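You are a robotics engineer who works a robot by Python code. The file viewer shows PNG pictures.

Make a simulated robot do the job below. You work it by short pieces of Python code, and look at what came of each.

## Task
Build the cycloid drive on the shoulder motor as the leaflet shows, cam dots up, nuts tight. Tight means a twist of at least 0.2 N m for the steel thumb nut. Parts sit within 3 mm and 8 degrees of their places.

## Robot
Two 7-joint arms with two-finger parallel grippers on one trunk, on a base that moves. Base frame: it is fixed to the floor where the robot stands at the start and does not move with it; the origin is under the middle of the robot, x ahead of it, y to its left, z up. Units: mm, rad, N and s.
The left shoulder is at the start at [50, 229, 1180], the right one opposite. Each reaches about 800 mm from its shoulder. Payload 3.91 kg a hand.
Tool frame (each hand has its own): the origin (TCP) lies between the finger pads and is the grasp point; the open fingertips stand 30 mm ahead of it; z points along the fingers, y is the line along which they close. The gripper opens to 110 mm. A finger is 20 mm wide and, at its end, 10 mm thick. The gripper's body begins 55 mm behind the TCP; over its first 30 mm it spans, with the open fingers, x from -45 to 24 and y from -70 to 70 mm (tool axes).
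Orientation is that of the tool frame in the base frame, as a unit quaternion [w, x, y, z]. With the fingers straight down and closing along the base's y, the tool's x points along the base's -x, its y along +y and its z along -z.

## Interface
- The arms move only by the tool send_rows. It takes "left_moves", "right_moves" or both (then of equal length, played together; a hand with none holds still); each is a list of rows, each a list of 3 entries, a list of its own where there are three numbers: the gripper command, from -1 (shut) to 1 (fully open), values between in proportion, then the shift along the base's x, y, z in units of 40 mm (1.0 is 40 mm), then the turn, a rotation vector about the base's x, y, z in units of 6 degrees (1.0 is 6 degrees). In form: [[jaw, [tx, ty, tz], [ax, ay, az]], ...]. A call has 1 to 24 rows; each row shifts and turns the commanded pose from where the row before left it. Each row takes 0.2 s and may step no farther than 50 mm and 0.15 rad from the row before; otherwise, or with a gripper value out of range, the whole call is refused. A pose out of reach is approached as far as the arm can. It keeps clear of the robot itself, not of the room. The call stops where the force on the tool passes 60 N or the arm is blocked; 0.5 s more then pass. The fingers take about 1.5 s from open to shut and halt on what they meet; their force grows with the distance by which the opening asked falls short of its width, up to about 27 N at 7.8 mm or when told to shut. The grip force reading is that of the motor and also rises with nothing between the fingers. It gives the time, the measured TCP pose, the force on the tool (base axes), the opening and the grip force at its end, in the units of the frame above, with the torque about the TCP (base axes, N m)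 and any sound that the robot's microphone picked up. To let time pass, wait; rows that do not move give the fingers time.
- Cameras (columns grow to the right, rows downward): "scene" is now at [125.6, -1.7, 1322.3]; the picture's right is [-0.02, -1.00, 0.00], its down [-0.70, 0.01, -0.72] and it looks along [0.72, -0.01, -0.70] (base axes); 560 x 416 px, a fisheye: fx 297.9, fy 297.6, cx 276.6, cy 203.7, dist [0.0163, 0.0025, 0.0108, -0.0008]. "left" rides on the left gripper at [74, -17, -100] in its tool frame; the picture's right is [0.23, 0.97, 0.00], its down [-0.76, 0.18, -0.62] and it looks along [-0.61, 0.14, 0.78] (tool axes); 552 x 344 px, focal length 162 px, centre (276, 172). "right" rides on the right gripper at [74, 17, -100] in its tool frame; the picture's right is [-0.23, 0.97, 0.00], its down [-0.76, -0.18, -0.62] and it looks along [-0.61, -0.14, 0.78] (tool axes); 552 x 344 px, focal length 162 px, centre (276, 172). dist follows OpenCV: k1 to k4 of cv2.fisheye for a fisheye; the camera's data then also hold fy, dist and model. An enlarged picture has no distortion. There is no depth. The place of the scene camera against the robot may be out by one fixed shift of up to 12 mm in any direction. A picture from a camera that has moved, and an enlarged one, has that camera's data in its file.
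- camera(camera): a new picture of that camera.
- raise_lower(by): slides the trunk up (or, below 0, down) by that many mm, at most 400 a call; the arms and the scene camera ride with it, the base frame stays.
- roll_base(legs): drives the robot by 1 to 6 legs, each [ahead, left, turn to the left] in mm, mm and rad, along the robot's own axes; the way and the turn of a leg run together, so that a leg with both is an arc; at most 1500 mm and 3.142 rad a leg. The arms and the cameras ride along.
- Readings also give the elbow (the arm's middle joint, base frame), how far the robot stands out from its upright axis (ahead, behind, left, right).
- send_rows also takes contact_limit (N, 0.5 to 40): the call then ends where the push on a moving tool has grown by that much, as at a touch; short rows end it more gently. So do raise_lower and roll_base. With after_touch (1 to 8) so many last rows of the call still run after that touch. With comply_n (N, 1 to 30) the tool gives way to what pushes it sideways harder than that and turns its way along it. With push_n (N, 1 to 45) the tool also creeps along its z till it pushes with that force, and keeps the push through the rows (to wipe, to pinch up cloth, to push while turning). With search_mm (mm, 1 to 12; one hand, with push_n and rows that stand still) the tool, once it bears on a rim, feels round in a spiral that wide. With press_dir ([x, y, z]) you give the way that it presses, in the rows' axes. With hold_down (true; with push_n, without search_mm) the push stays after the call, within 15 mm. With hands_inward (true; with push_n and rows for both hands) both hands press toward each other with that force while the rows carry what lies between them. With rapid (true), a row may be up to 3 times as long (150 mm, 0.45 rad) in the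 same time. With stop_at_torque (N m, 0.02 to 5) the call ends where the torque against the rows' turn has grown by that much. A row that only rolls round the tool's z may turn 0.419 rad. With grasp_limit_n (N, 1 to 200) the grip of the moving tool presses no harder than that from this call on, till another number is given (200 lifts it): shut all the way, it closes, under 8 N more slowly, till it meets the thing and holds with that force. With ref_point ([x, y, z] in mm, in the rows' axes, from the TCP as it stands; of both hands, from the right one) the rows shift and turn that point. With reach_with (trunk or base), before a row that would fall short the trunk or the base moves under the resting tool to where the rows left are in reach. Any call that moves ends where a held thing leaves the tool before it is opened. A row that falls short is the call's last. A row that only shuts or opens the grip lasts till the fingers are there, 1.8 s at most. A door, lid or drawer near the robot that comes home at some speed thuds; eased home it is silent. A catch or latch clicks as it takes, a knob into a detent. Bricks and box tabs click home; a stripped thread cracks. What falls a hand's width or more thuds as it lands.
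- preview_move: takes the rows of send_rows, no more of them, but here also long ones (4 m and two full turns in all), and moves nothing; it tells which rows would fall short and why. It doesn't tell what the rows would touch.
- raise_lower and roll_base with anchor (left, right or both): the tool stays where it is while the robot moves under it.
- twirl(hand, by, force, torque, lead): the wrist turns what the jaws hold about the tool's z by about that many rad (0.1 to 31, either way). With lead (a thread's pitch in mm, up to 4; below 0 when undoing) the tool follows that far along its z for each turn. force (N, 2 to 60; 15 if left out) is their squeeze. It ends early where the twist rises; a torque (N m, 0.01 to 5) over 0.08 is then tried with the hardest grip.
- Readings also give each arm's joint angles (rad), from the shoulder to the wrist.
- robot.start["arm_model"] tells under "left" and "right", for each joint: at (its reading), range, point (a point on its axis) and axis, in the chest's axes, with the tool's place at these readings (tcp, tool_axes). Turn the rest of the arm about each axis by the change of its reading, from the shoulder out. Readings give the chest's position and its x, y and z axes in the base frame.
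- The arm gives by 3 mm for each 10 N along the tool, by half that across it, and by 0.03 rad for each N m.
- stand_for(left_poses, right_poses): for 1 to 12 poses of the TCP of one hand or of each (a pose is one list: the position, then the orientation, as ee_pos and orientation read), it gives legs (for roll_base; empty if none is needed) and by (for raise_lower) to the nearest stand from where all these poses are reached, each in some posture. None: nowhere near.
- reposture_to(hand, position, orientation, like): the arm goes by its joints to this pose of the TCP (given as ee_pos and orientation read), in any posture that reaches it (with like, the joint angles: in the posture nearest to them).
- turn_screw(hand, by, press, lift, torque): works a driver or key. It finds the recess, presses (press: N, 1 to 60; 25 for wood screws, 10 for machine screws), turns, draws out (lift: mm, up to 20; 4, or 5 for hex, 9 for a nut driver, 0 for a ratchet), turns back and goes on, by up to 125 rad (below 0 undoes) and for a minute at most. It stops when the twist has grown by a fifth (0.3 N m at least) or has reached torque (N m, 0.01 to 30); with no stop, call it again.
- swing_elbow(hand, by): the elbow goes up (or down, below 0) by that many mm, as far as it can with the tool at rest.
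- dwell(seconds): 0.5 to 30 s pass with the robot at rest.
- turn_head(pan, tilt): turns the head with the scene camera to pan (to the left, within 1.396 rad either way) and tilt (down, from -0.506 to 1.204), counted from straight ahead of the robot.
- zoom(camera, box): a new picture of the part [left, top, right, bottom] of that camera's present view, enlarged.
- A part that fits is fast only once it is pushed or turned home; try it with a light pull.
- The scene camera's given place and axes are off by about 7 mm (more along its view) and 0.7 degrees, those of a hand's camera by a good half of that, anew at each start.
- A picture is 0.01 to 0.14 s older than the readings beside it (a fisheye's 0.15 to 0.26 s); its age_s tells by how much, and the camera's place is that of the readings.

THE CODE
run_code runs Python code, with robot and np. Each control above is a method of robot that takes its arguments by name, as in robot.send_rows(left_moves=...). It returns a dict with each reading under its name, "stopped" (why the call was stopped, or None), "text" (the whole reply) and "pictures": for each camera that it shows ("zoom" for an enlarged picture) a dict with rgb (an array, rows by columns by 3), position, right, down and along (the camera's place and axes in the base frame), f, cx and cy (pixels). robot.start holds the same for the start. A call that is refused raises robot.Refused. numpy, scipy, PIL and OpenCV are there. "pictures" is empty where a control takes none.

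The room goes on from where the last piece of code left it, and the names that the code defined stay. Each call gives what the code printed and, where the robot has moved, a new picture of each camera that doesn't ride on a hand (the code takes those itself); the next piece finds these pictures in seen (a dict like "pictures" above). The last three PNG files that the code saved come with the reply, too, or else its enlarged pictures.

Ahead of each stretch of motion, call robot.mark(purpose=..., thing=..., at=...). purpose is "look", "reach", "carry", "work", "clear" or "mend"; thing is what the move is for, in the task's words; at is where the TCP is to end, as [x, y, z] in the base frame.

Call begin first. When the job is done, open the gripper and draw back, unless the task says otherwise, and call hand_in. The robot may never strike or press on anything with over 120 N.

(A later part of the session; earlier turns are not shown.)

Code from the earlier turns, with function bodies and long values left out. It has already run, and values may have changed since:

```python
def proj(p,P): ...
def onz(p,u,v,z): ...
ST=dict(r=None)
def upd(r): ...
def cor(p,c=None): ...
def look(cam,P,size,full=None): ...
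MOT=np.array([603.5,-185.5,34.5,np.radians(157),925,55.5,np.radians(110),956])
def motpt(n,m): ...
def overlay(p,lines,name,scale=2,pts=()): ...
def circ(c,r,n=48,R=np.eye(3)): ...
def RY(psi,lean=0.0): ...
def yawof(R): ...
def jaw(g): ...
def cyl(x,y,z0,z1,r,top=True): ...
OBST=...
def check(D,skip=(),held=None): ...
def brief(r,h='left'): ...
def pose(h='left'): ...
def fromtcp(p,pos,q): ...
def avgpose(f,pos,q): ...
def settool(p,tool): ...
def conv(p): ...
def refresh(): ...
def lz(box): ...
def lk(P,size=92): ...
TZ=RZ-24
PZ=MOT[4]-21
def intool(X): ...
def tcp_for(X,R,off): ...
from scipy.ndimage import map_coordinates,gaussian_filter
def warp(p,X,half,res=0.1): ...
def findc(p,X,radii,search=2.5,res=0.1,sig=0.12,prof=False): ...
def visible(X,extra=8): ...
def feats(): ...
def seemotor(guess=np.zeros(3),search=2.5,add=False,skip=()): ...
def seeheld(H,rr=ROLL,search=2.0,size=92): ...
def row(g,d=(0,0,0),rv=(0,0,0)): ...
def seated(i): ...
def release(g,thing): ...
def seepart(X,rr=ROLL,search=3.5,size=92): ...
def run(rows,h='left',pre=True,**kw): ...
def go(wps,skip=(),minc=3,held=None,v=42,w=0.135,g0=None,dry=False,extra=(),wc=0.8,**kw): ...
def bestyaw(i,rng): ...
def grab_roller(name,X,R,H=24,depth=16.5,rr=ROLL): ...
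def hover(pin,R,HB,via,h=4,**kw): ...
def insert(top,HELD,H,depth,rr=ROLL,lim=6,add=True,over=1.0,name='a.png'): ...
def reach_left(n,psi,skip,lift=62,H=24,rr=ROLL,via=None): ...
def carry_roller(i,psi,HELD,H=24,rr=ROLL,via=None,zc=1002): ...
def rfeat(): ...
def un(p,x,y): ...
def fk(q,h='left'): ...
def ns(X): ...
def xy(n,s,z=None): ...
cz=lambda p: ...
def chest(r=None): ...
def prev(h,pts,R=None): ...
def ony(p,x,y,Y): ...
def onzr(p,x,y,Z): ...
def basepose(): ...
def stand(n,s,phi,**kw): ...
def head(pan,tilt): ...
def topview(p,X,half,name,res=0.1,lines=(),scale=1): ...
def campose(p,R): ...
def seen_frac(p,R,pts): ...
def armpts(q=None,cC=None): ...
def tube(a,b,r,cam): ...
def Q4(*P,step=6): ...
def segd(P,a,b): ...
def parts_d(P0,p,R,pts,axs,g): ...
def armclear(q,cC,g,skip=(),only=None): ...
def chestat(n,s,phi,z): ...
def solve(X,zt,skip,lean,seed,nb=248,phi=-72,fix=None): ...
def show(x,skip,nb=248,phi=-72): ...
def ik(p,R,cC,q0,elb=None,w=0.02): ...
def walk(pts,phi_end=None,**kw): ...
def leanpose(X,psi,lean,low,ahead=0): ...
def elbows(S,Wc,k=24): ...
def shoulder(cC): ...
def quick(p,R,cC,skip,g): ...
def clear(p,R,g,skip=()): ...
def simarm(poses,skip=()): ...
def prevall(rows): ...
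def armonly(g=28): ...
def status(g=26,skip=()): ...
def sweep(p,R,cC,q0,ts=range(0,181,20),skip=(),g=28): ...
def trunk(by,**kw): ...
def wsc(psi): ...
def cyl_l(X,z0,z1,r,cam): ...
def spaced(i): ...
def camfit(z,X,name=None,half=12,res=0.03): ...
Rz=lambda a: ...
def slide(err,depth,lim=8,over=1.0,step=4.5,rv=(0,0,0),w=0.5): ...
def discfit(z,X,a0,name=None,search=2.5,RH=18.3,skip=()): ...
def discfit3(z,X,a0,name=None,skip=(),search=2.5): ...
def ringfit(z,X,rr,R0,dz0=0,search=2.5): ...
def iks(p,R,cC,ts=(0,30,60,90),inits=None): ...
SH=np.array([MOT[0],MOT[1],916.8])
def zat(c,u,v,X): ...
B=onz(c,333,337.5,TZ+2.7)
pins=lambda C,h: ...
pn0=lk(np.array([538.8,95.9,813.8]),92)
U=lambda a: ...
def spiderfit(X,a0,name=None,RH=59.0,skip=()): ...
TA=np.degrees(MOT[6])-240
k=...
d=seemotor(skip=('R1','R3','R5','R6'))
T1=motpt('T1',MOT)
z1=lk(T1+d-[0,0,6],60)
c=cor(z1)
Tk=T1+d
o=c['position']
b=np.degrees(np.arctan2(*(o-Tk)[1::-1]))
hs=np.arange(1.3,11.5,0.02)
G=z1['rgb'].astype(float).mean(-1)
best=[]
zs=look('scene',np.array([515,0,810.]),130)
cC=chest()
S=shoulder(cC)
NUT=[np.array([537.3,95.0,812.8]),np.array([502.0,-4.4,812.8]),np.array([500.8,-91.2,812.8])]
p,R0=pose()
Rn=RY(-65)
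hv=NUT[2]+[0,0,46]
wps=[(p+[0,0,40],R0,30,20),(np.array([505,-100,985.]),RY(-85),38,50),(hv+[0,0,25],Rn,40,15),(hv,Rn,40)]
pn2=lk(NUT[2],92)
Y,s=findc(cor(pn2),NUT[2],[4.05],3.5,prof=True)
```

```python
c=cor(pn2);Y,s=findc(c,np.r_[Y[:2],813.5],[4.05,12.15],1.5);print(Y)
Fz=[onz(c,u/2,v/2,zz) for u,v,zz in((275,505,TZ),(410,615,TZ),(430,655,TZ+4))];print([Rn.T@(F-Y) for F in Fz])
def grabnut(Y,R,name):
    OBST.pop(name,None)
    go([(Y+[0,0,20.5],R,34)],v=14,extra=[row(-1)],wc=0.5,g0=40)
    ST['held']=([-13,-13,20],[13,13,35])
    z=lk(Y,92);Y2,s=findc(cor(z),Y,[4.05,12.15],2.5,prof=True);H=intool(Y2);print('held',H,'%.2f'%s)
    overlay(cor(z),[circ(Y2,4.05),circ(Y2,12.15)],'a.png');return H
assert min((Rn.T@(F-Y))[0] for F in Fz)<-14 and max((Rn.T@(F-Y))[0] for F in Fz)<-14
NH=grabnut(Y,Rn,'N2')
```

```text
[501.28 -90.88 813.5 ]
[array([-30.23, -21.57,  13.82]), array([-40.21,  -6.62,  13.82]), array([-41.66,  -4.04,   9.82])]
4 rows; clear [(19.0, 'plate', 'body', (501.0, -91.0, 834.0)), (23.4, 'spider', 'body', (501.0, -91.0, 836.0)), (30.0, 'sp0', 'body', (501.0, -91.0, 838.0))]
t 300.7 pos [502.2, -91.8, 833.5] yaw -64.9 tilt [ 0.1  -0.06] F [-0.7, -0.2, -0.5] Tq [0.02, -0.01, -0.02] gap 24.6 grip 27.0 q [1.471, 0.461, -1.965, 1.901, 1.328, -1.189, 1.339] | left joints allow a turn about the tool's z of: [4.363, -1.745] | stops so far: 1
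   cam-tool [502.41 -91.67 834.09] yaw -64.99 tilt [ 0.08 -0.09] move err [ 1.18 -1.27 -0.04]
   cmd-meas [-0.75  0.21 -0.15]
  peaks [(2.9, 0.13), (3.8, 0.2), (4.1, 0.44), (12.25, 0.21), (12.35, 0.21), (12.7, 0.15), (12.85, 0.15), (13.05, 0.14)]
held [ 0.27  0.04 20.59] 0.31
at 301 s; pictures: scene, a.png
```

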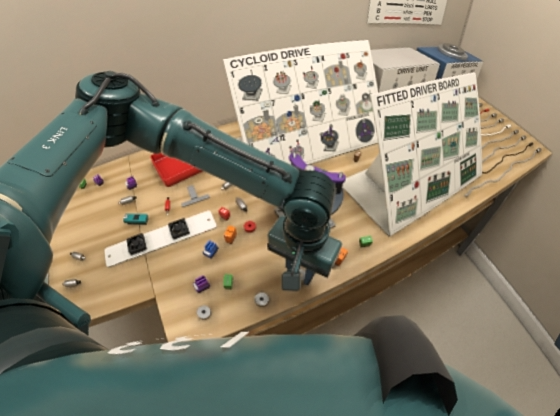

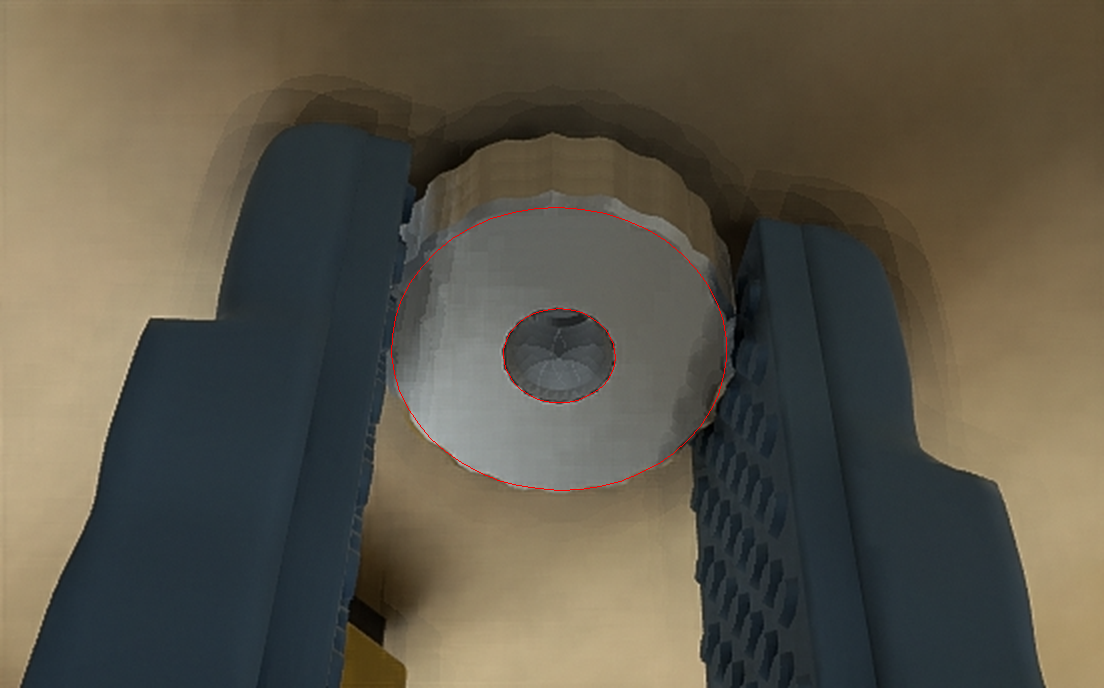

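```python
def nuthover(i,NH,yaw,via):
    T=motpt('T%d'%i,MOT);Rp=RY(yaw);tg=tcp_for(T+[0,0,5],Rp,NH+[0,0,13.8])
    robot.mark(purpose='carry',thing='steel thumb nut',at=[float(x) for x in tg-[0,0,6]])
    go(via+[(tg+[0,0,24],Rp,0,16),(tg,Rp,0)],held=25,v=36);return T
def nutlook(i,NH,skip=()):
    T=motpt('T%d'%i,MOT);d=seemotor(skip=('T%d'%i,)+tuple(skip));p,R=pose();z=lk(p+R@NH-[0,0,12],100)
    Y,s=findc(cor(z),p+R@NH,[4.05,12.15],1.5);err=T+d-(Y-[0,0,13.8]);print('held',intool(Y),'err',err)
    overlay(cor(z),[circ(Y,4.05)]+[(circ(T+d-[0,0,h],r_),(0,255,0)) for h,r_ in((0,2),(11.7,4.35))],'a.png')
    zs=look('scene',T+[0,0,5],50);overlay(cor(zs),[],'b.png');return err
p,R0=pose()
for yw in range(30,-215,-40): print(yw,clear(motpt('T2',MOT)+[0,0,24],RY(yw),34,('T2','spider','sp2'))[:2])
T=nuthover(2,NH,28,[(p+[-2,0,70],RY(-55),0,30),(np.array([512,-125,1002.]),RY(-15),0,50)])
err=nutlook(2,NH)
```

```text
30 [(21.8, 'roll6', 'tip'), (26.8, 'gdisc', 'tip')]
-10 [(15.0, 'bearing', 'tip'), (18.8, 'flange', 'tip')]
-50 [(15.1, 'bearing', 'tip'), (18.8, 'flange', 'tip')]
-90 [(20.5, 'bearing', 'tip'), (21.5, 'flange', 'tip')]
-130 [(23.4, 'roll6', 'tip'), (24.2, 'roll5', 'tip')]
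-170 [(20.3, 'bearing', 'tip'), (21.3, 'flange', 'tip')]
-210 [(15.1, 'bearing', 'tip'), (18.9, 'flange', 'tip')]
16 rows; clear [(13.0, 'T2', 'tip', (572.0, -233.0, 984.0)), (18.4, 'plate', 'body', (502.0, -91.0, 834.0)), (21.1, 'spider', 'tip', (572.0, -233.0, 984.0)), (29.3, 'sp0', 'body', (502.0, -91.0, 834.0))]
t 304.3 pos [572.1, -231.6, 980.4] yaw 27.8 tilt [ 0.08 -0.33] F [0.3, 0.2, 0.1] Tq [0.0, 0.02, -0.01] gap 24.5 grip 27.2 q [1.695, 0.281, -1.773, 1.318, 1.726, -1.433, 2.468] | left joints allow a turn about the tool's z of: [5.411, -0.524] | stops so far: 1
   cam-tool [ 572.08 -231.23  981.42] yaw 27.77 tilt [ 0.07 -0.35] move err [-0.82  2.31 -2.47]
   cmd-meas [ 0.05 -1.46  1.63]
motor offset [-0.04 -0.88  0.  ] yaw -0.00 {'T0': 0.0}
held [ 0.29  0.01 20.59] err [ 0.16 -2.85 -2.65]
at 304 s; pictures: scene, a.png, b.png
```

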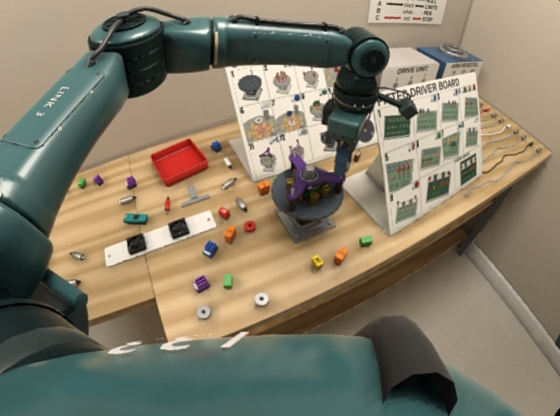

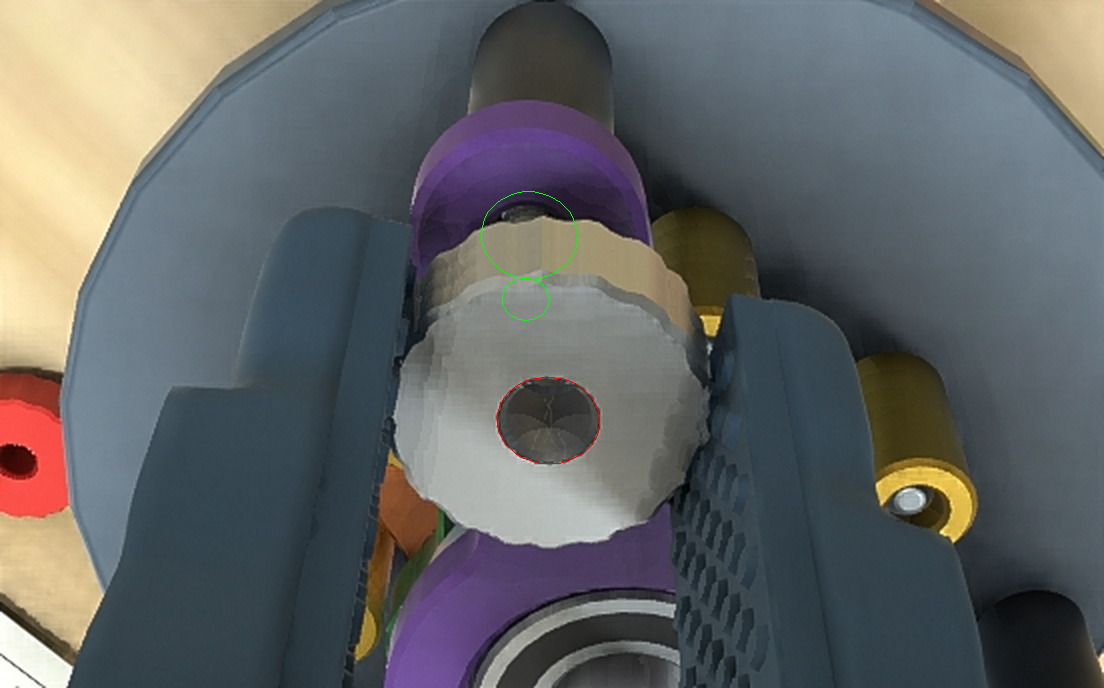

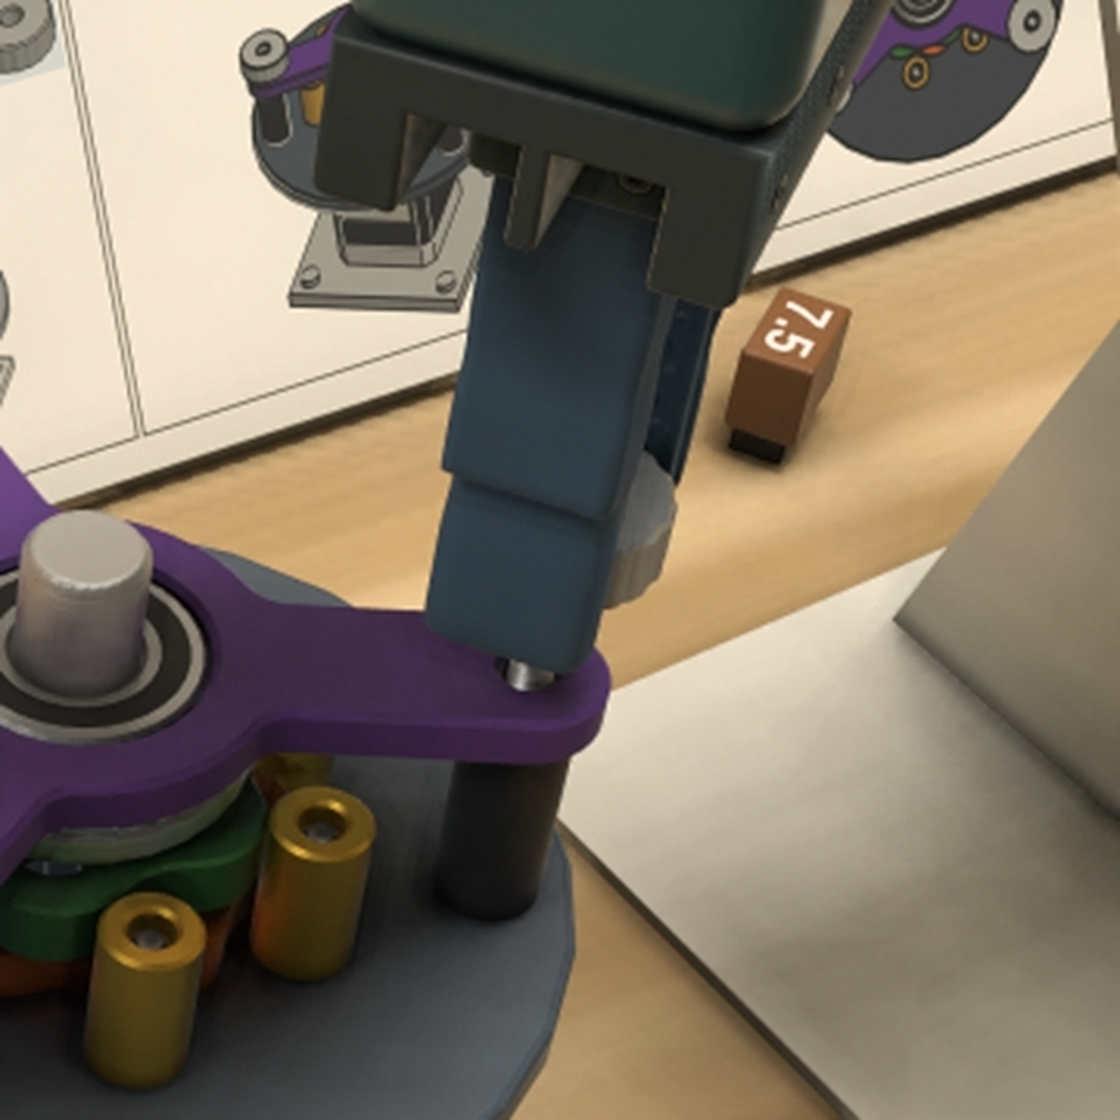

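```python
def arcscore(c,G,arcs,d):
    s=[]
    for C,r_,a0,a1 in arcs:
        t=np.radians(np.linspace(a0,a1,40));u=np.c_[np.cos(t),np.sin(t),0*t]
        A=proj(c,C+d+u*(r_+0.13));B=proj(c,C+d+u*(r_-0.13))
        v=np.stack([map_coordinates(G[...,k],[A[:,1]-.5,A[:,0]-.5],order=1)-map_coordinates(G[...,k],[B[:,1]-.5,B[:,0]-.5],order=1) for k in range(3)],-1)
        s.append(np.sqrt(np.linalg.norm(v,axis=1)).mean())
    return np.array(s)
def studfit(i,z,name='a.png'):
    T=motpt('T%d'%i,MOT);c=cor(z);G=gaussian_filter(np.log(z['rgb'].astype(float)+12),(0.6,0.6,0));b=np.degrees(np.arctan2(*(c['position']-T)[1::-1]));ar=np.degrees(np.arctan2(*(T[:2]-MOT[:2])[::-1]))
    lo=max(-70,(ar-b+180)%360-180-90);hi=min(70,(ar-b+180)%360-180+90)
    arcs=[(np.r_[T[:2],932.4],10.0,b+lo,b+hi),(np.r_[T[:2],931.4],11.0,b+lo,b+hi),(np.r_[T[:2],925.4],11.0,b+lo*0.8,b+hi*0.8),(np.r_[T[:2],932.4],4.35,b-35,b+35)]
    out=[]
    for dz in(-1.5,-0.75,0,0.75,1.5):
        best=max(((arcscore(c,G,arcs,np.array([x,y,dz])).sum(),x,y) for x in np.arange(-2.4,2.5,0.2) for y in np.arange(-2.4,2.5,0.2)));out.append(best+(dz,));print('   ',np.round(out[-1],2))
    d=np.array(out[2][1:]);overlay(c,[(np.array([C+d+r_*U(a) for a in np.linspace(a0,a1,30)]),(0,255,0)) for C,r_,a0,a1 in arcs]+[(circ(np.r_[T[:2],PZ]+d,7.5),(0,255,255))]+[(circ(motpt('P%d'%k,MOT)+d+[0,0,2.7],6.3),(0,255,255)) for k in range(7)],name)
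    return d
z=lk(motpt('T2',MOT)-[0,0,14],110);dS=studfit(2,z)
p,R=pose();print('err',motpt('T2',MOT)+dS-(p+R@(NH+[0,0,13.8])))
```

```text
[ 1.88  1.4   0.   -1.5 ]
    [ 1.9   1.2  -0.2  -0.75]
    [ 1.84  1.   -0.4   0.  ]
    [ 1.78  0.6  -0.6   0.75]
    [ 1.81  0.6  -0.6   1.5 ]
err [ 1.18 -2.32 -2.65]
at 304 s; pictures: a.png
```

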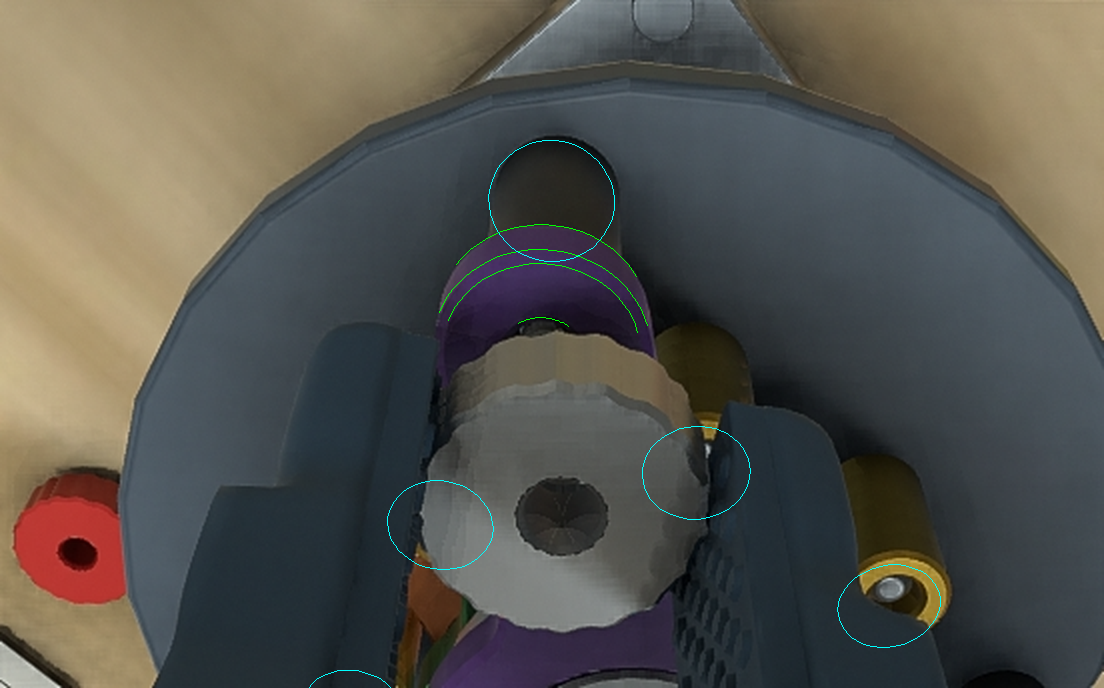

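```python
dS=np.array([0.3,-0.55,0]);p,R=pose();err=motpt('T2',MOT)+dS-(p+R@(NH+[0,0,13.8]));print(err)
r=slide(err,4.0,lim=4,over=0,step=1.6,w=0.4,rv=(0.3,0.05,0))
p,R=pose();print('bottom vs stud top',(p+R@(NH+[0,0,13.8]))[2]-944.4)
z=lk(motpt('T2',MOT)-[0,0,14],110);dS2=studfit(2,z);print('err by spider',motpt('T2',MOT)+dS2-(p+R@(NH+[0,0,13.8])))
zs=look('scene',motpt('T2',MOT)+[0,0,5],50);overlay(cor(zs),[],'b.png')
```

```text
[ 0.48 -2.47 -2.65]
applied [ 0.46 -1.89 -3.3 ]
t 305.8 pos [573.4, -235.5, 976.6] yaw 27.9 tilt [-0.22  0.42] F [0.0, 1.6, 1.1] Tq [0.02, 0.04, 0.03] gap 24.5 grip 26.8 q [1.681, 0.262, -1.775, 1.279, 1.728, -1.44, 2.447] | left joints allow a turn about the tool's z of: [5.411, -0.524] | stops so far: 1
   cam-tool [ 573.29 -235.7   976.95] yaw 27.84 tilt [-0.19  0.35] move err [ 0.74 -2.58  2.83]
   cmd-meas [-0.49  0.78 -0.84]
bottom vs stud top -1.8393428635196187
    [ 1.8  1.8 -0.6 -1.5]
    [ 1.82  1.6  -0.8  -0.75]
    [ 1.78  1.4  -1.    0.  ]
    [ 1.81  1.   -1.2   0.75]
    [ 1.82  0.8  -1.4   1.5 ]
err by spider [0.53 1.13 1.82]
at 306 s; pictures: scene, a.png, b.png
```

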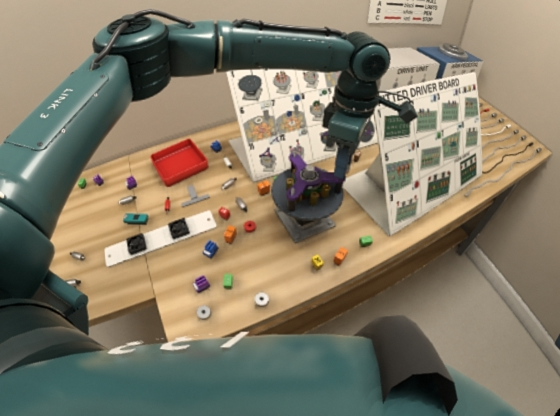

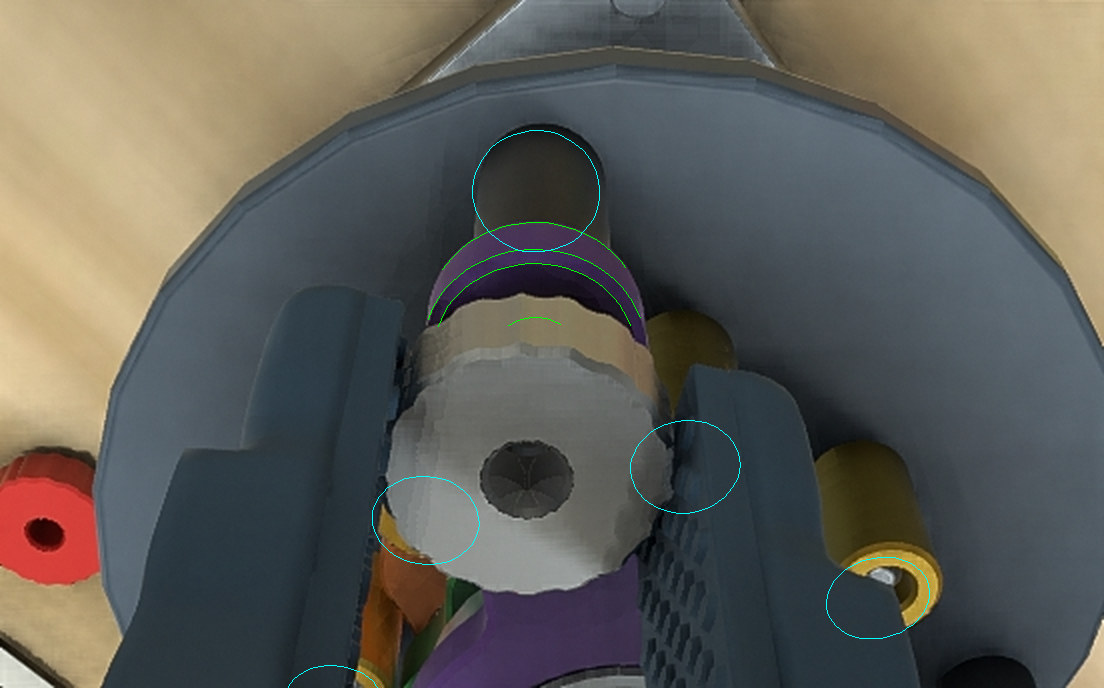

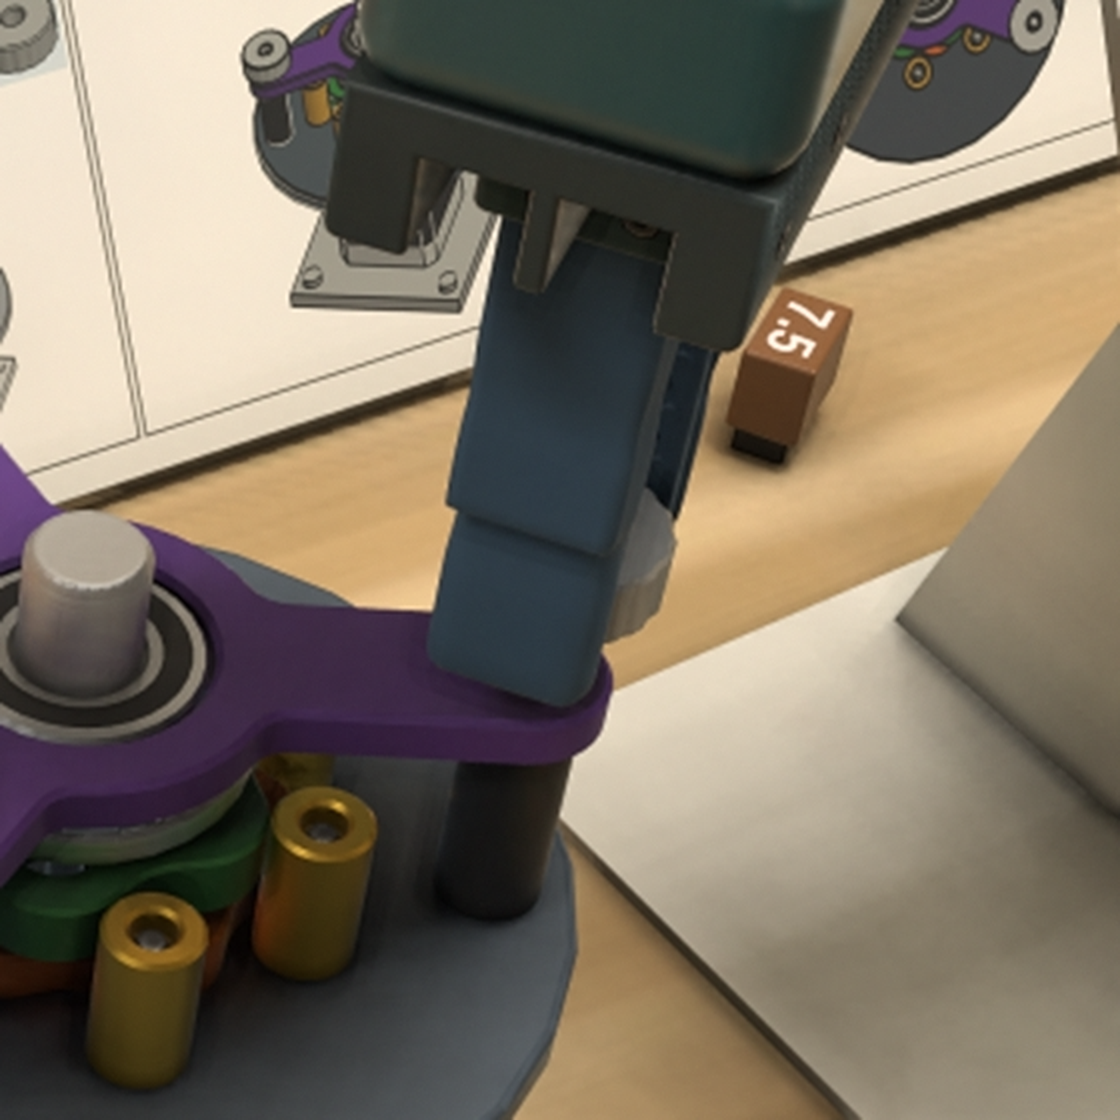

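```python
r=run([row(-1,[0,0.5,-0.8],(-0.2,0,0)),row(-1,[0,0,-1.2]),row(-1,[0,0,-1.2])],contact_limit=3)
p,R=pose();print('bottom vs stud top',(p+R@(NH+[0,0,13.8]))[2]-944.4)
z=lk(motpt('T2',MOT)-[0,0,14],110);dS2=studfit(2,z);print('err by spider',motpt('T2',MOT)+dS2-(p+R@(NH+[0,0,13.8])))
Y,s=findc(cor(z),p+R@NH,[4.05,12.15],1.5);print(intool(Y))
```

```text
t 307.1 pos [571.8, -233.8, 975.0] yaw 27.9 tilt [-0.22  0.42] F [-0.2, -0.4, 0.1] Tq [0.02, 0.0, 0.0] gap 24.5 grip 27.0 q [1.679, 0.265, -1.773, 1.285, 1.726, -1.44, 2.45] STOP stopped in row 3 (left hand): the force on the tool changed by as much as was asked; the commanded pose now lies on the row's line, as far along as the tool got | left joints allow a turn about the tool's z of: [5.411, -0.524] | stops so far: 1 | stopped in row 3 (left hand): the force on the tool changed by as much as was asked; the commanded pose now lies on the row's line, as far along as the tool got
   cam-tool [ 572.51 -234.14  976.12] yaw 27.83 tilt [-0.15  0.34] move err [-0.78  1.06  2.37]
   cmd-meas [0. 0. 0.]
bottom vs stud top -2.668223653412383
    [ 1.92 -0.6  -1.4  -1.5 ]
    [ 1.92 -1.   -1.6  -0.75]
    [ 1.94 -1.2  -1.8   0.  ]
    [ 1.91 -1.4  -2.2   0.75]
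    [ 1.9 -1.6 -2.4  1.5]
err by spider [-1.31 -1.23  2.65]
[ 0.23  0.02 20.59]
at 307 s; pictures: scene, a.png
```

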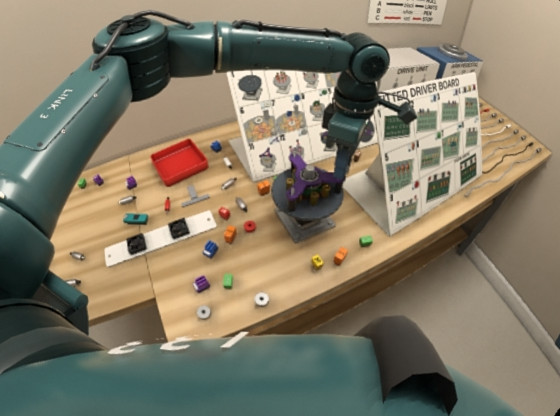

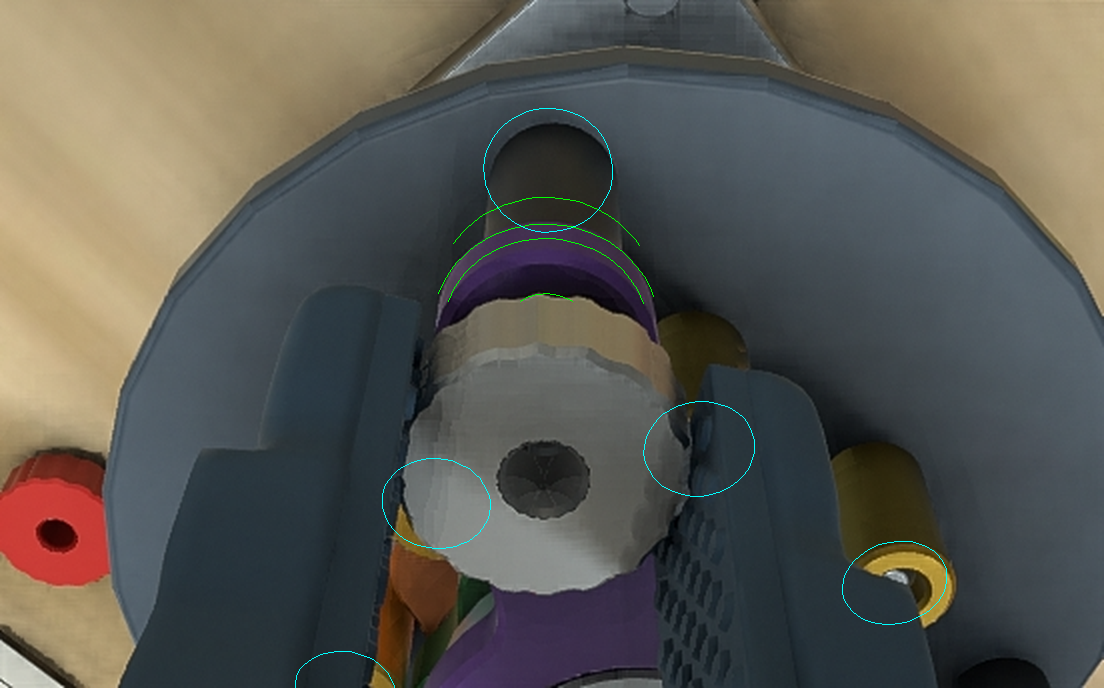

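```python
others=[k for k in OBST if k not in('board','cyc','boardfoot')]
for dz in(0,-9):
    print([(yw,clear(p+[0,0,dz],RY(yw),34,others)[0][0::2]) for yw in range(30,-331,-20)])
B=OBST['board'];top=B[B[:,2]>1055];k=np.argmax(ns(top)[:,1]) if ns(top).ndim==2 else None;print(ns(top[k]))
zs=look('scene',top[k],60);overlay(cor(zs),[],'a.png',pts=B[np.linalg.norm(B-top[k],axis=1)<25])
```

```text
[(30, (31.8, 'body')), (10, (36.0, 'body')), (-10, (30.9, 'body')), (-30, (31.7, 'body')), (-50, (35.1, 'body')), (-70, (44.9, 'body')), (-90, (43.7, 'body')), (-110, (32.8, 'body')), (-130, (33.6, 'body')), (-150, (31.8, 'body')), (-170, (36.0, 'body')), (-190, (30.9, 'body')), (-210, (37.3, 'body')), (-230, (32.1, 'cam')), (-250, (9.6, 'cam')), (-270, (10.5, 'cam')), (-290, (32.1, 'cam')), (-310, (34.5, 'body')), (-330, (31.8, 'body'))]
[(30, (29.7, 'body')), (10, (34.6, 'body')), (-10, (29.8, 'body')), (-30, (31.2, 'body')), (-50, (32.2, 'body')), (-70, (42.6, 'body')), (-90, (43.2, 'body')), (-110, (32.6, 'body')), (-130, (30.9, 'body')), (-150, (29.7, 'body')), (-170, (34.6, 'body')), (-190, (29.8, 'body')), (-210, (34.3, 'body')), (-230, (32.1, 'cam')), (-250, (4.0, 'cam')), (-270, (6.3, 'cam')), (-290, (27.5, 'cam')), (-310, (34.5, 'body')), (-330, (29.7, 'body'))]
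Traceback (most recent call last):
  File "code173", line 4, in <module>
    B=OBST['board'];top=B[B[:,2]>1055];k=np.argmax(ns(top)[:,1]) if ns(top).ndim==2 else None;print(ns(top[k]))
                                                                    ~~^^^^^
  File "code46", line 20, in ns
    def ns(X): X=np.array(X,float);return np.array([X[:2]@N[:2],X[:2]@Sv[:2]]+([X[2]] if len(X)>2 else []))
                                                    ~~~~~^~~~~~
ValueError: matmul: Input operand 1 has a mismatch in its core dimension 0, with gufunc signature (n?,k),(k,m?)->(n?,m?) (size 2 is different from 3)
at 307 s; pictures: none, as the robot has not moved
```

```python
def rollrows(g,ang,step=0.4):
    n=int(np.ceil(abs(ang)/step));zt=pose()[1][:,2];return [row(g,(0,0,0),zt*np.degrees(ang/n))]*n
p,R=pose();robot.mark(purpose='work',thing='steel thumb nut',at=[float(x) for x in p-[0,0,9]])
z0=p[2];r=run(rollrows(-1,4.0),push_n=4,stop_at_torque=0.12);print(r['text'][:600])
p,R=pose();print('dz',p[2]-z0)
d=seemotor(skip=('T2',));z=lk(p+R@NH-[0,0,12],100);Y,s=findc(cor(z),p+R@NH,[4.05,12.15],1.5);print(intool(Y),'nut vs stud',motpt('T2',MOT)+d-(Y-[0,0,13.8]))
overlay(cor(z),[circ(Y,4.05)],'a.png')
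zs=look('scene',motpt('T2',MOT)+[0,0,5],50);overlay(cor(zs),[],'b.png')
```

```text
t 309.9 pos [571.2, -234.0, 970.2] yaw 158.6 tilt [0.2  0.43] F [-2.8, 4.6, 3.9] Tq [0.05, -0.04, 0.02] gap 24.5 grip 27.2 q [1.536, 0.274, -1.567, 1.285, 1.541, -1.564, -1.538] | left joints allow a turn about the tool's z of: [1.396, -4.538] | stops so far: 1
   cam-tool [ 571.33 -234.07  970.64] yaw 158.55 tilt [0.21 0.42] move err [-1.18  0.07 -5.48]
   cmd-meas [0. 0. 0.]
time_s: 309.9
left_ee_pos: [571.2, -234.0, 970.2]
left_orientation: [-0.004, 0.983, -0.186, 0.001]
left_wrist_force: [-2.8, 4.6, 3.9]
left_torque: [0.05, -0.04, 0.02]
left_finger_gap: 24.5
left_grip_force: 27.2
left_joint angles: [1.536, 0.274, -1.567, 1.285, 1.541, -1.564, -1.538]
left_elbow: [673.1, 44.8, 1164.4]
right_ee_pos: [86.8, -254.7, 1040.1]
right_orientation: [-0.287, 0.44, 0.838, 0.149]
right_wrist_force: [0.0, 0.1, 0.2]
right_torque: [-0.02, -0.01, 0.01]
right_finger_gap: 109.9
right_grip_force: 0.1
right_joint angles: [2.265, 1.278, -2.323, 2.009, -1.028, 1.946, -2.445]
right_elb
dz -5.476379792735656
motor offset [ 0.14 -0.72  0.47] yaw 0.05 {'R0': 0.14, 'R2': 0.23, 'R4': 0.17, 'R5': 0.2, 'T0': 0.12, 'T1': 0.08}
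[ 0.16 -0.13 20.59] nut vs stud [ 0.59 -0.31  8.6 ]
at 310 s; pictures: scene, a.png, b.png
```

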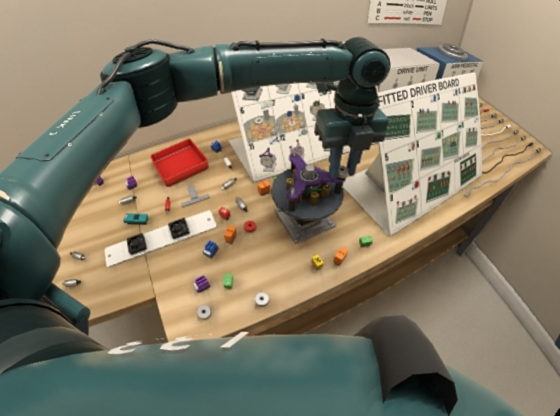

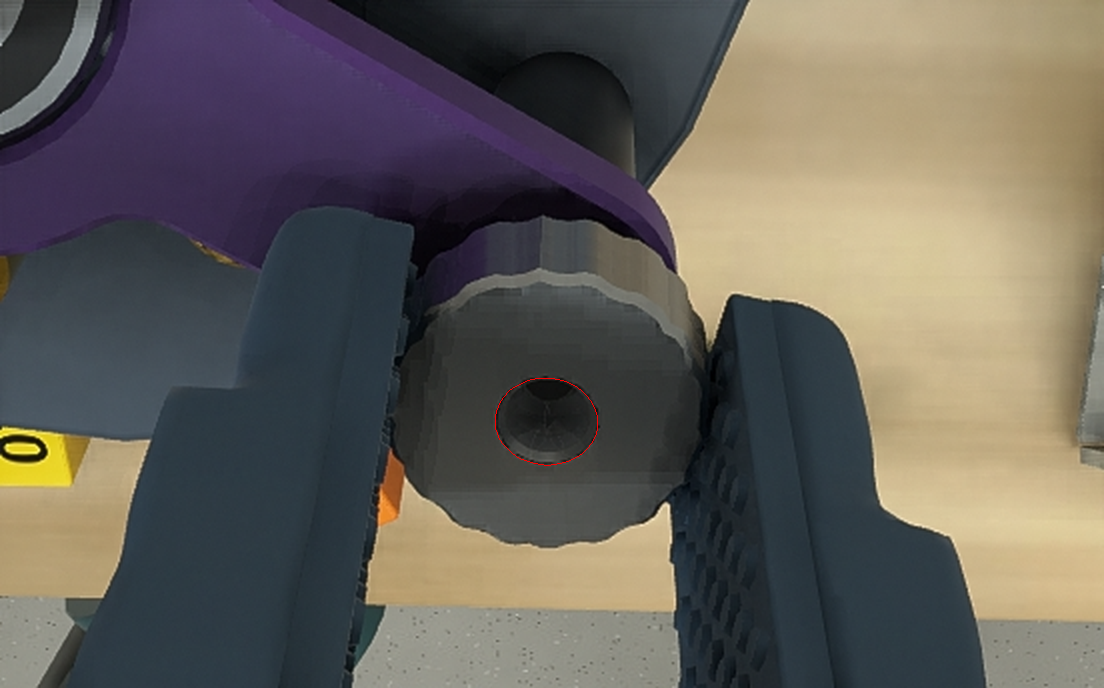

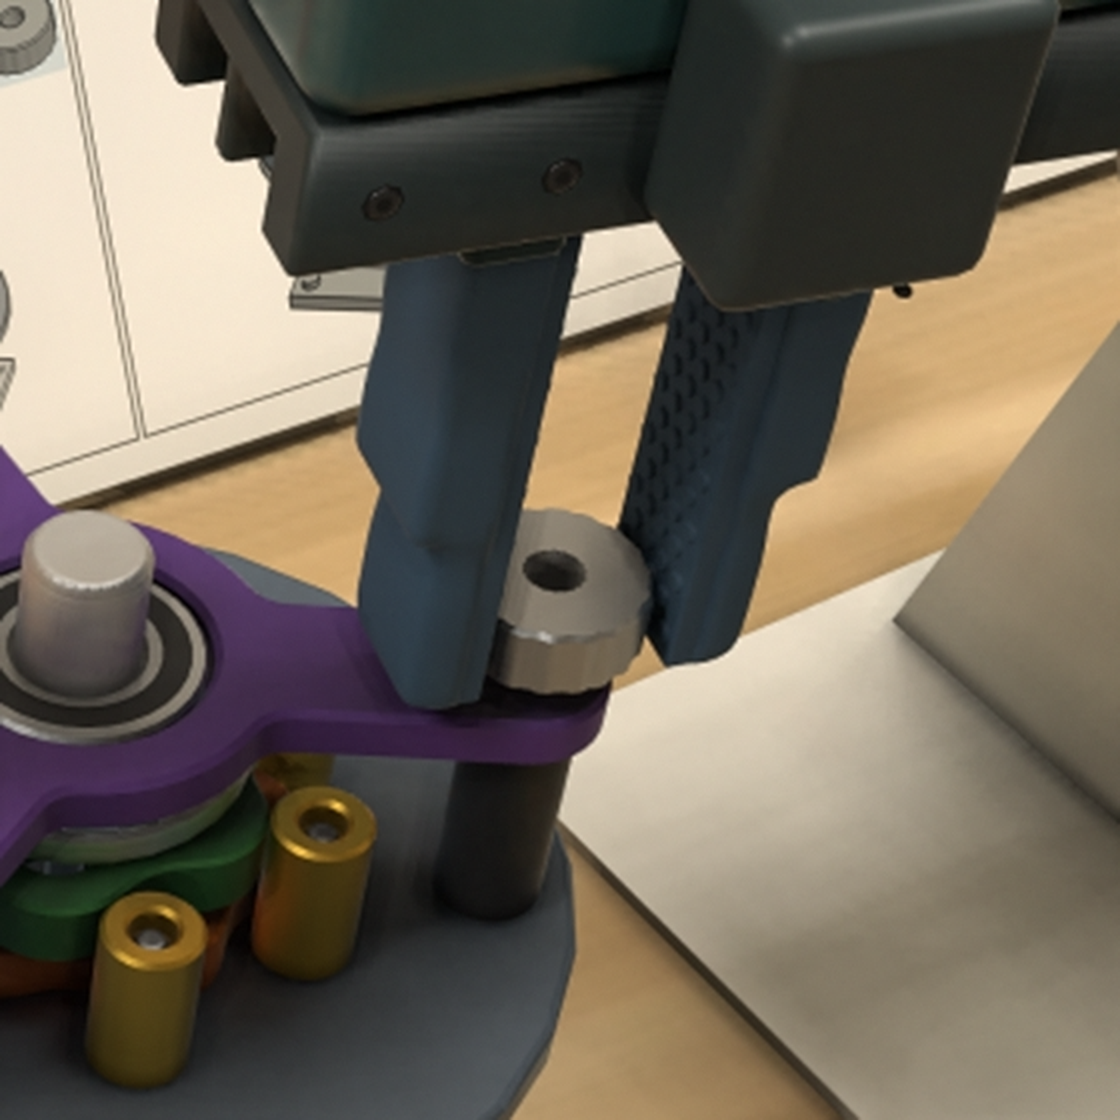

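```python
rows=rollrows(jaw(33),-2.65);rows[0]=row(jaw(33),(-0.4,0.7,0.5),np.array(rows[0][2])*0);rows=[rows[0]]+rollrows(jaw(33),-2.65)
r=run([row(jaw(33))]+[row(jaw(33),(-0.4,0.7,0.6))]+rollrows(jaw(33),-2.65))
r=upd(robot.twirl(hand='left',by=3.0,force=15,torque=0.3,lead=1.0));refresh();print(brief(r));print(r['text'][:300],'...',r['text'][-500:])
p,R=pose();print(p,yawof(R))
```

```text
t 313.3 pos [572.9, -235.8, 967.8] yaw -49.4 tilt [0.4  0.32] F [0.1, 0.3, -0.1] Tq [0.0, 0.02, -0.02] gap 33.3 grip 0.0 q [1.515, 0.278, -1.539, 1.29, 1.511, -1.578, 1.119] | left joints allow a turn about the tool's z of: [4.014, -1.92] | stops so far: 1
   cam-tool [ 572.42 -234.9   968.95] yaw -49.44 tilt [0.38 0.29] move err [ 1.49 -1.53 -2.29]
   cmd-meas [-1.04  1.07  1.6 ]
t 320.9 pos [572.5, -235.4, 967.5] yaw 138.7 tilt [0.3  0.13] F [-0.4, -0.4, 0.3] Tq [0.0, 0.01, 0.01] gap 38.8 grip 0.1 q [1.367, 0.257, -1.3, 1.293, 1.314, -1.726, -1.904] | left_mean force: [0.29, 0.21, 0.19] | stops so far: 1 | fingers rolled: 3.002 | strokes: 2
time_s: 320.9
left_ee_pos: [572.5, -235.4, 967.5]
left_orientation: [-0.002, 0.936, -0.353, 0.002]
left_wrist_force: [-0.4, -0.4, 0.3]
left_mean force: [0.29, 0.21, 0.19]
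left_torque: [0.0, 0.01, 0.01]
left_finger_gap: 38.8
left_grip_force: 0.1
left_joint angles: [1.367, 0.257, -1.3, 1.293, 1.314, - ... .0, 0.01, -0.03]
right_finger_gap: 109.9
right_grip_force: 0.1
right_joint angles: [2.265, 1.278, -2.323, 2.009, -1.028, 1.948, -2.445]
right_elbow: [-125.2, -240.6, 1230.6]
trunk travel left (down, up): [-395.0, 108.0]
robot x, y, heading: [228.5, 174.1, -0.969]
stands out: [623.0, 295.0, 358.0, 590.0]
chest position: [229.5, 173.1, 1174.4]
chest axes: [[0.5669, -0.8238, 0.0], [0.8238, 0.5669, 0.0], [0.0, 0.0, 1.0]]
head pan, tilt: [0.353, 0.852]
stops so far: 1
fingers rolled: 3.002
strokes: 2
[ 571.85 -234.43  967.94] 138.65370204534486
at 321 s; pictures: scene
```

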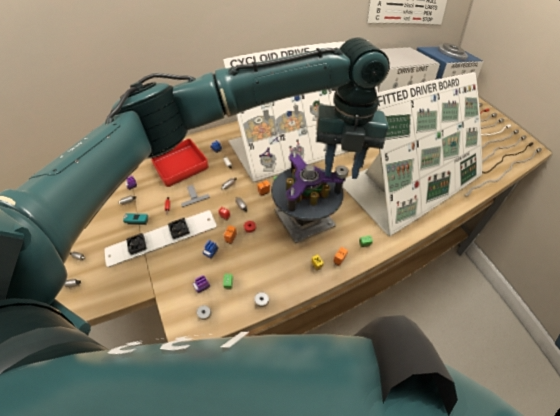

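```python
def nutz(i,name='a.png',guess=948.5,skip=()):
    T=motpt('T%d'%i,MOT);d=seemotor(skip=('T%d'%i,)+tuple(skip));X=np.r_[(T+d)[:2],guess+d[2]];z=lk(X,92);Y,s=findc(cor(z),X,[4.05,12.15],2.6);o=cor(z)['position']
    t=((X-o)[:2]@(Y-o)[:2])/np.sum((Y-o)[:2]**2);Q=o+t*(Y-o);print('nut top %.2f'%(Q[2]-d[2]),'side',(Q-X)[:2],'in tool',intool(Q),'score %.2f'%s)
    overlay(cor(z),[circ(Q,4.05),circ(Q,12.15)],name);return Q,d
Q,d=nutz(2);print(ST['r']['left_elbow'])
zs=look('scene',motpt('T2',MOT)+[0,0,0],50);overlay(cor(zs),[],'b.png')
```

```text
motor offset [ 0.2  -1.32 -0.75] yaw 0.01 {'R2': 0.25, 'R4': 0.26, 'R5': 0.17, 'T0': 0.12, 'T1': 0.05}
nut top 950.04 side [0.09 0.15] in tool [ 0.47 -0.07 18.65] score 0.31
[664.8, 47.8, 1117.0]
at 321 s; pictures: a.png, b.png
```

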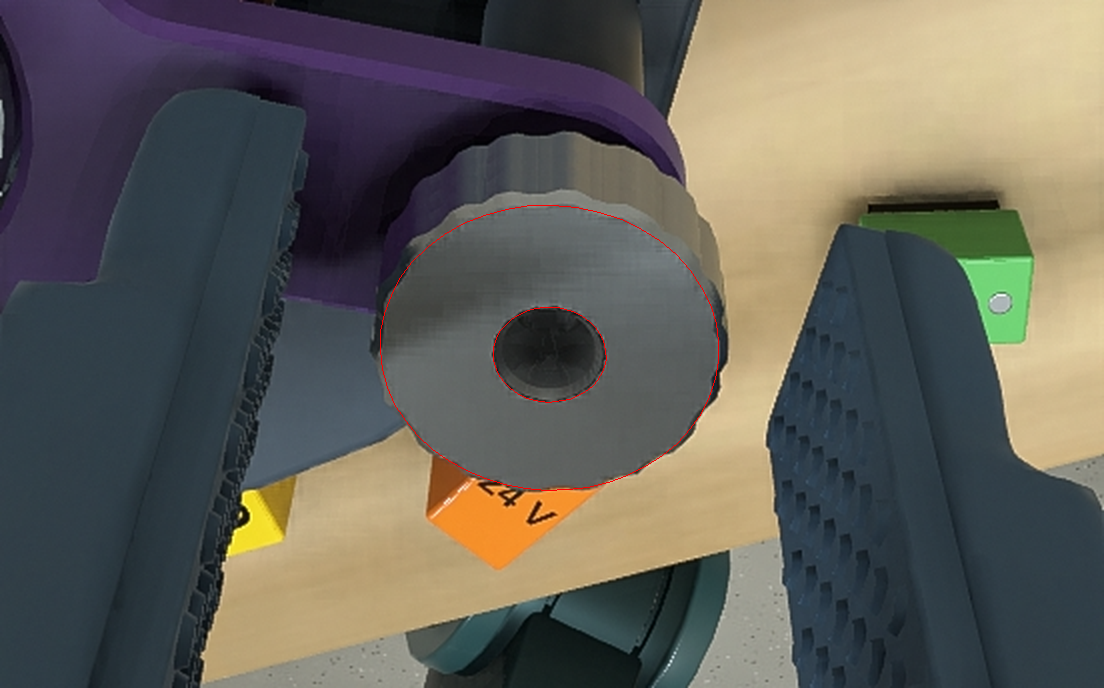

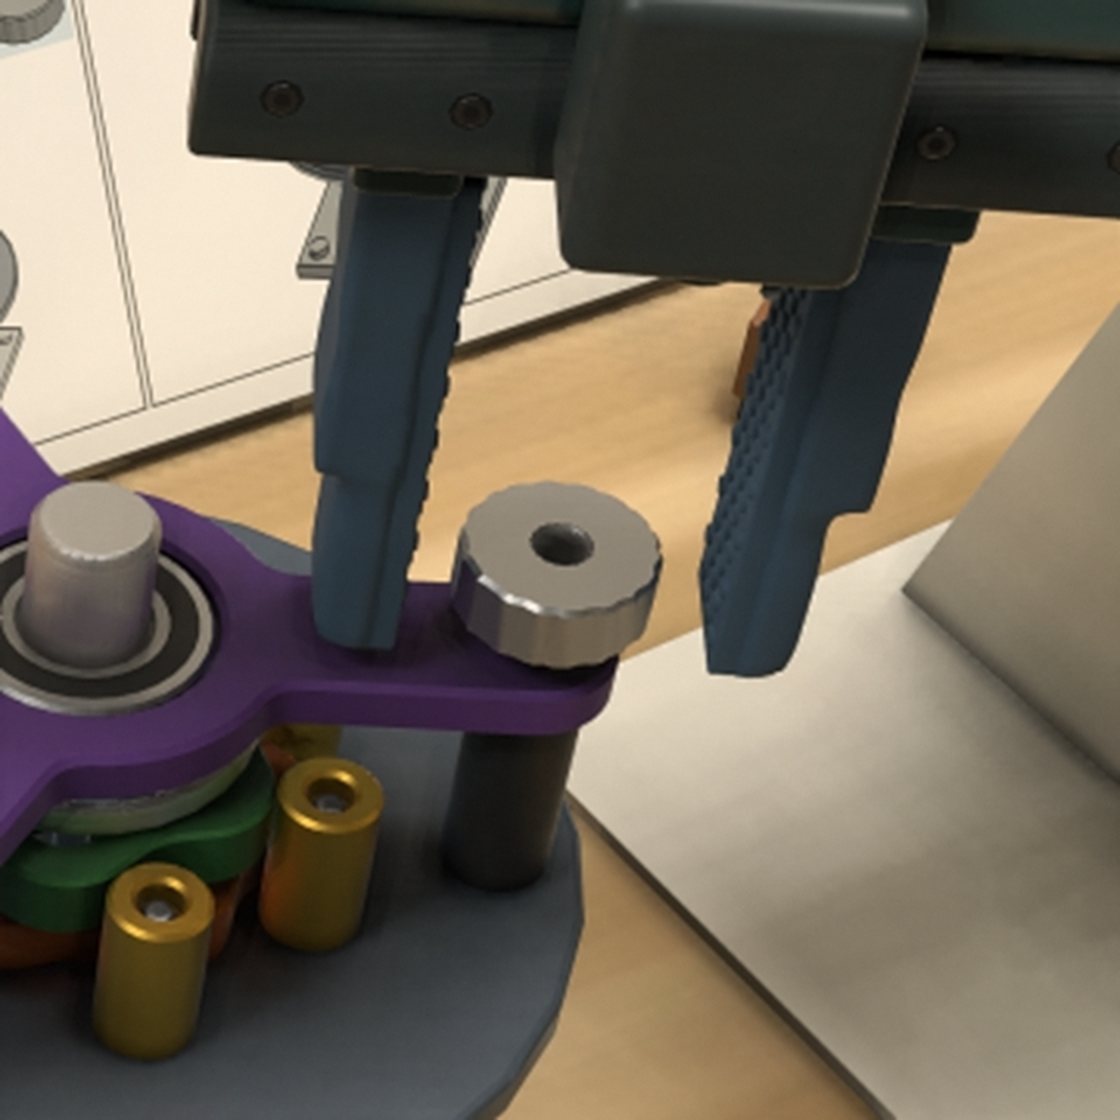

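```python
def stroke(i,ang=4.55,push=2.5,zt=967.5,tq=0.1):
    p,R=pose();dz=np.clip(zt-p[2],-1.5,2.5)
    rows=([row(jaw(33))] if ST['r']['left_finger_gap']<30 else [])+([row(jaw(33),(0,0,dz))] if abs(dz)>0.8 else [])+rollrows(jaw(33),-ang,0.415)+[row(-1)]
    r=upd(robot.send_rows(left_moves=rows));refresh();F0=r['left_wrist_force']
    r=upd(robot.send_rows(left_moves=rollrows(-1,ang,0.415),push_n=push,stop_at_torque=tq));refresh();p,R=pose();ST['cmd']=p.copy()
    print('t',r['time_s'],'z %.1f'%p[2],'yaw %.0f'%yawof(R),'F0',F0,'F',r['left_wrist_force'],'Tq',r['left_torque'],'gap',r['left_finger_gap'],'elbow',r['left_elbow'],r['stopped'])
    return r
for k in range(2):
    r=stroke(2)
    Q,d=nutz(2,guess=949)
    if r['stopped']: break
```

```text
t 327.1 z 967.1 yaw 138 F0 [0.4, -1.5, 0.5] F [2.4, -0.3, 2.3] Tq [-0.08, 0.02, 0.02] gap 24.9 elbow [668.4, 49.4, 1127.0] None
motor offset [ 0.62 -0.37 -0.36] yaw -0.07 {'R0': 0.14, 'R2': 0.27, 'R4': 0.2, 'R5': 0.21, 'T0': 0.14, 'T1': 0.02}
nut top 949.37 side [0.11 0.18] in tool [ 0.21 -0.19 18.13] score 0.32
t 334.4 z 965.4 yaw 138 F0 [1.2, -0.4, -0.6] F [0.2, 0.6, 3.1] Tq [-0.02, -0.01, -0.02] gap 24.8 elbow [669.3, 50.4, 1126.2] None
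motor offset [-0.1  -1.23  0.28] yaw -0.06 {'R0': 0.12, 'R2': 0.22, 'R4': 0.17, 'R5': 0.2, 'T0': 0.16, 'T1': 0.03}
nut top 948.69 side [0.13 0.21] in tool [ 0.37 -0.22 16.46] score 0.33
at 334 s; pictures: scene, a.png
```

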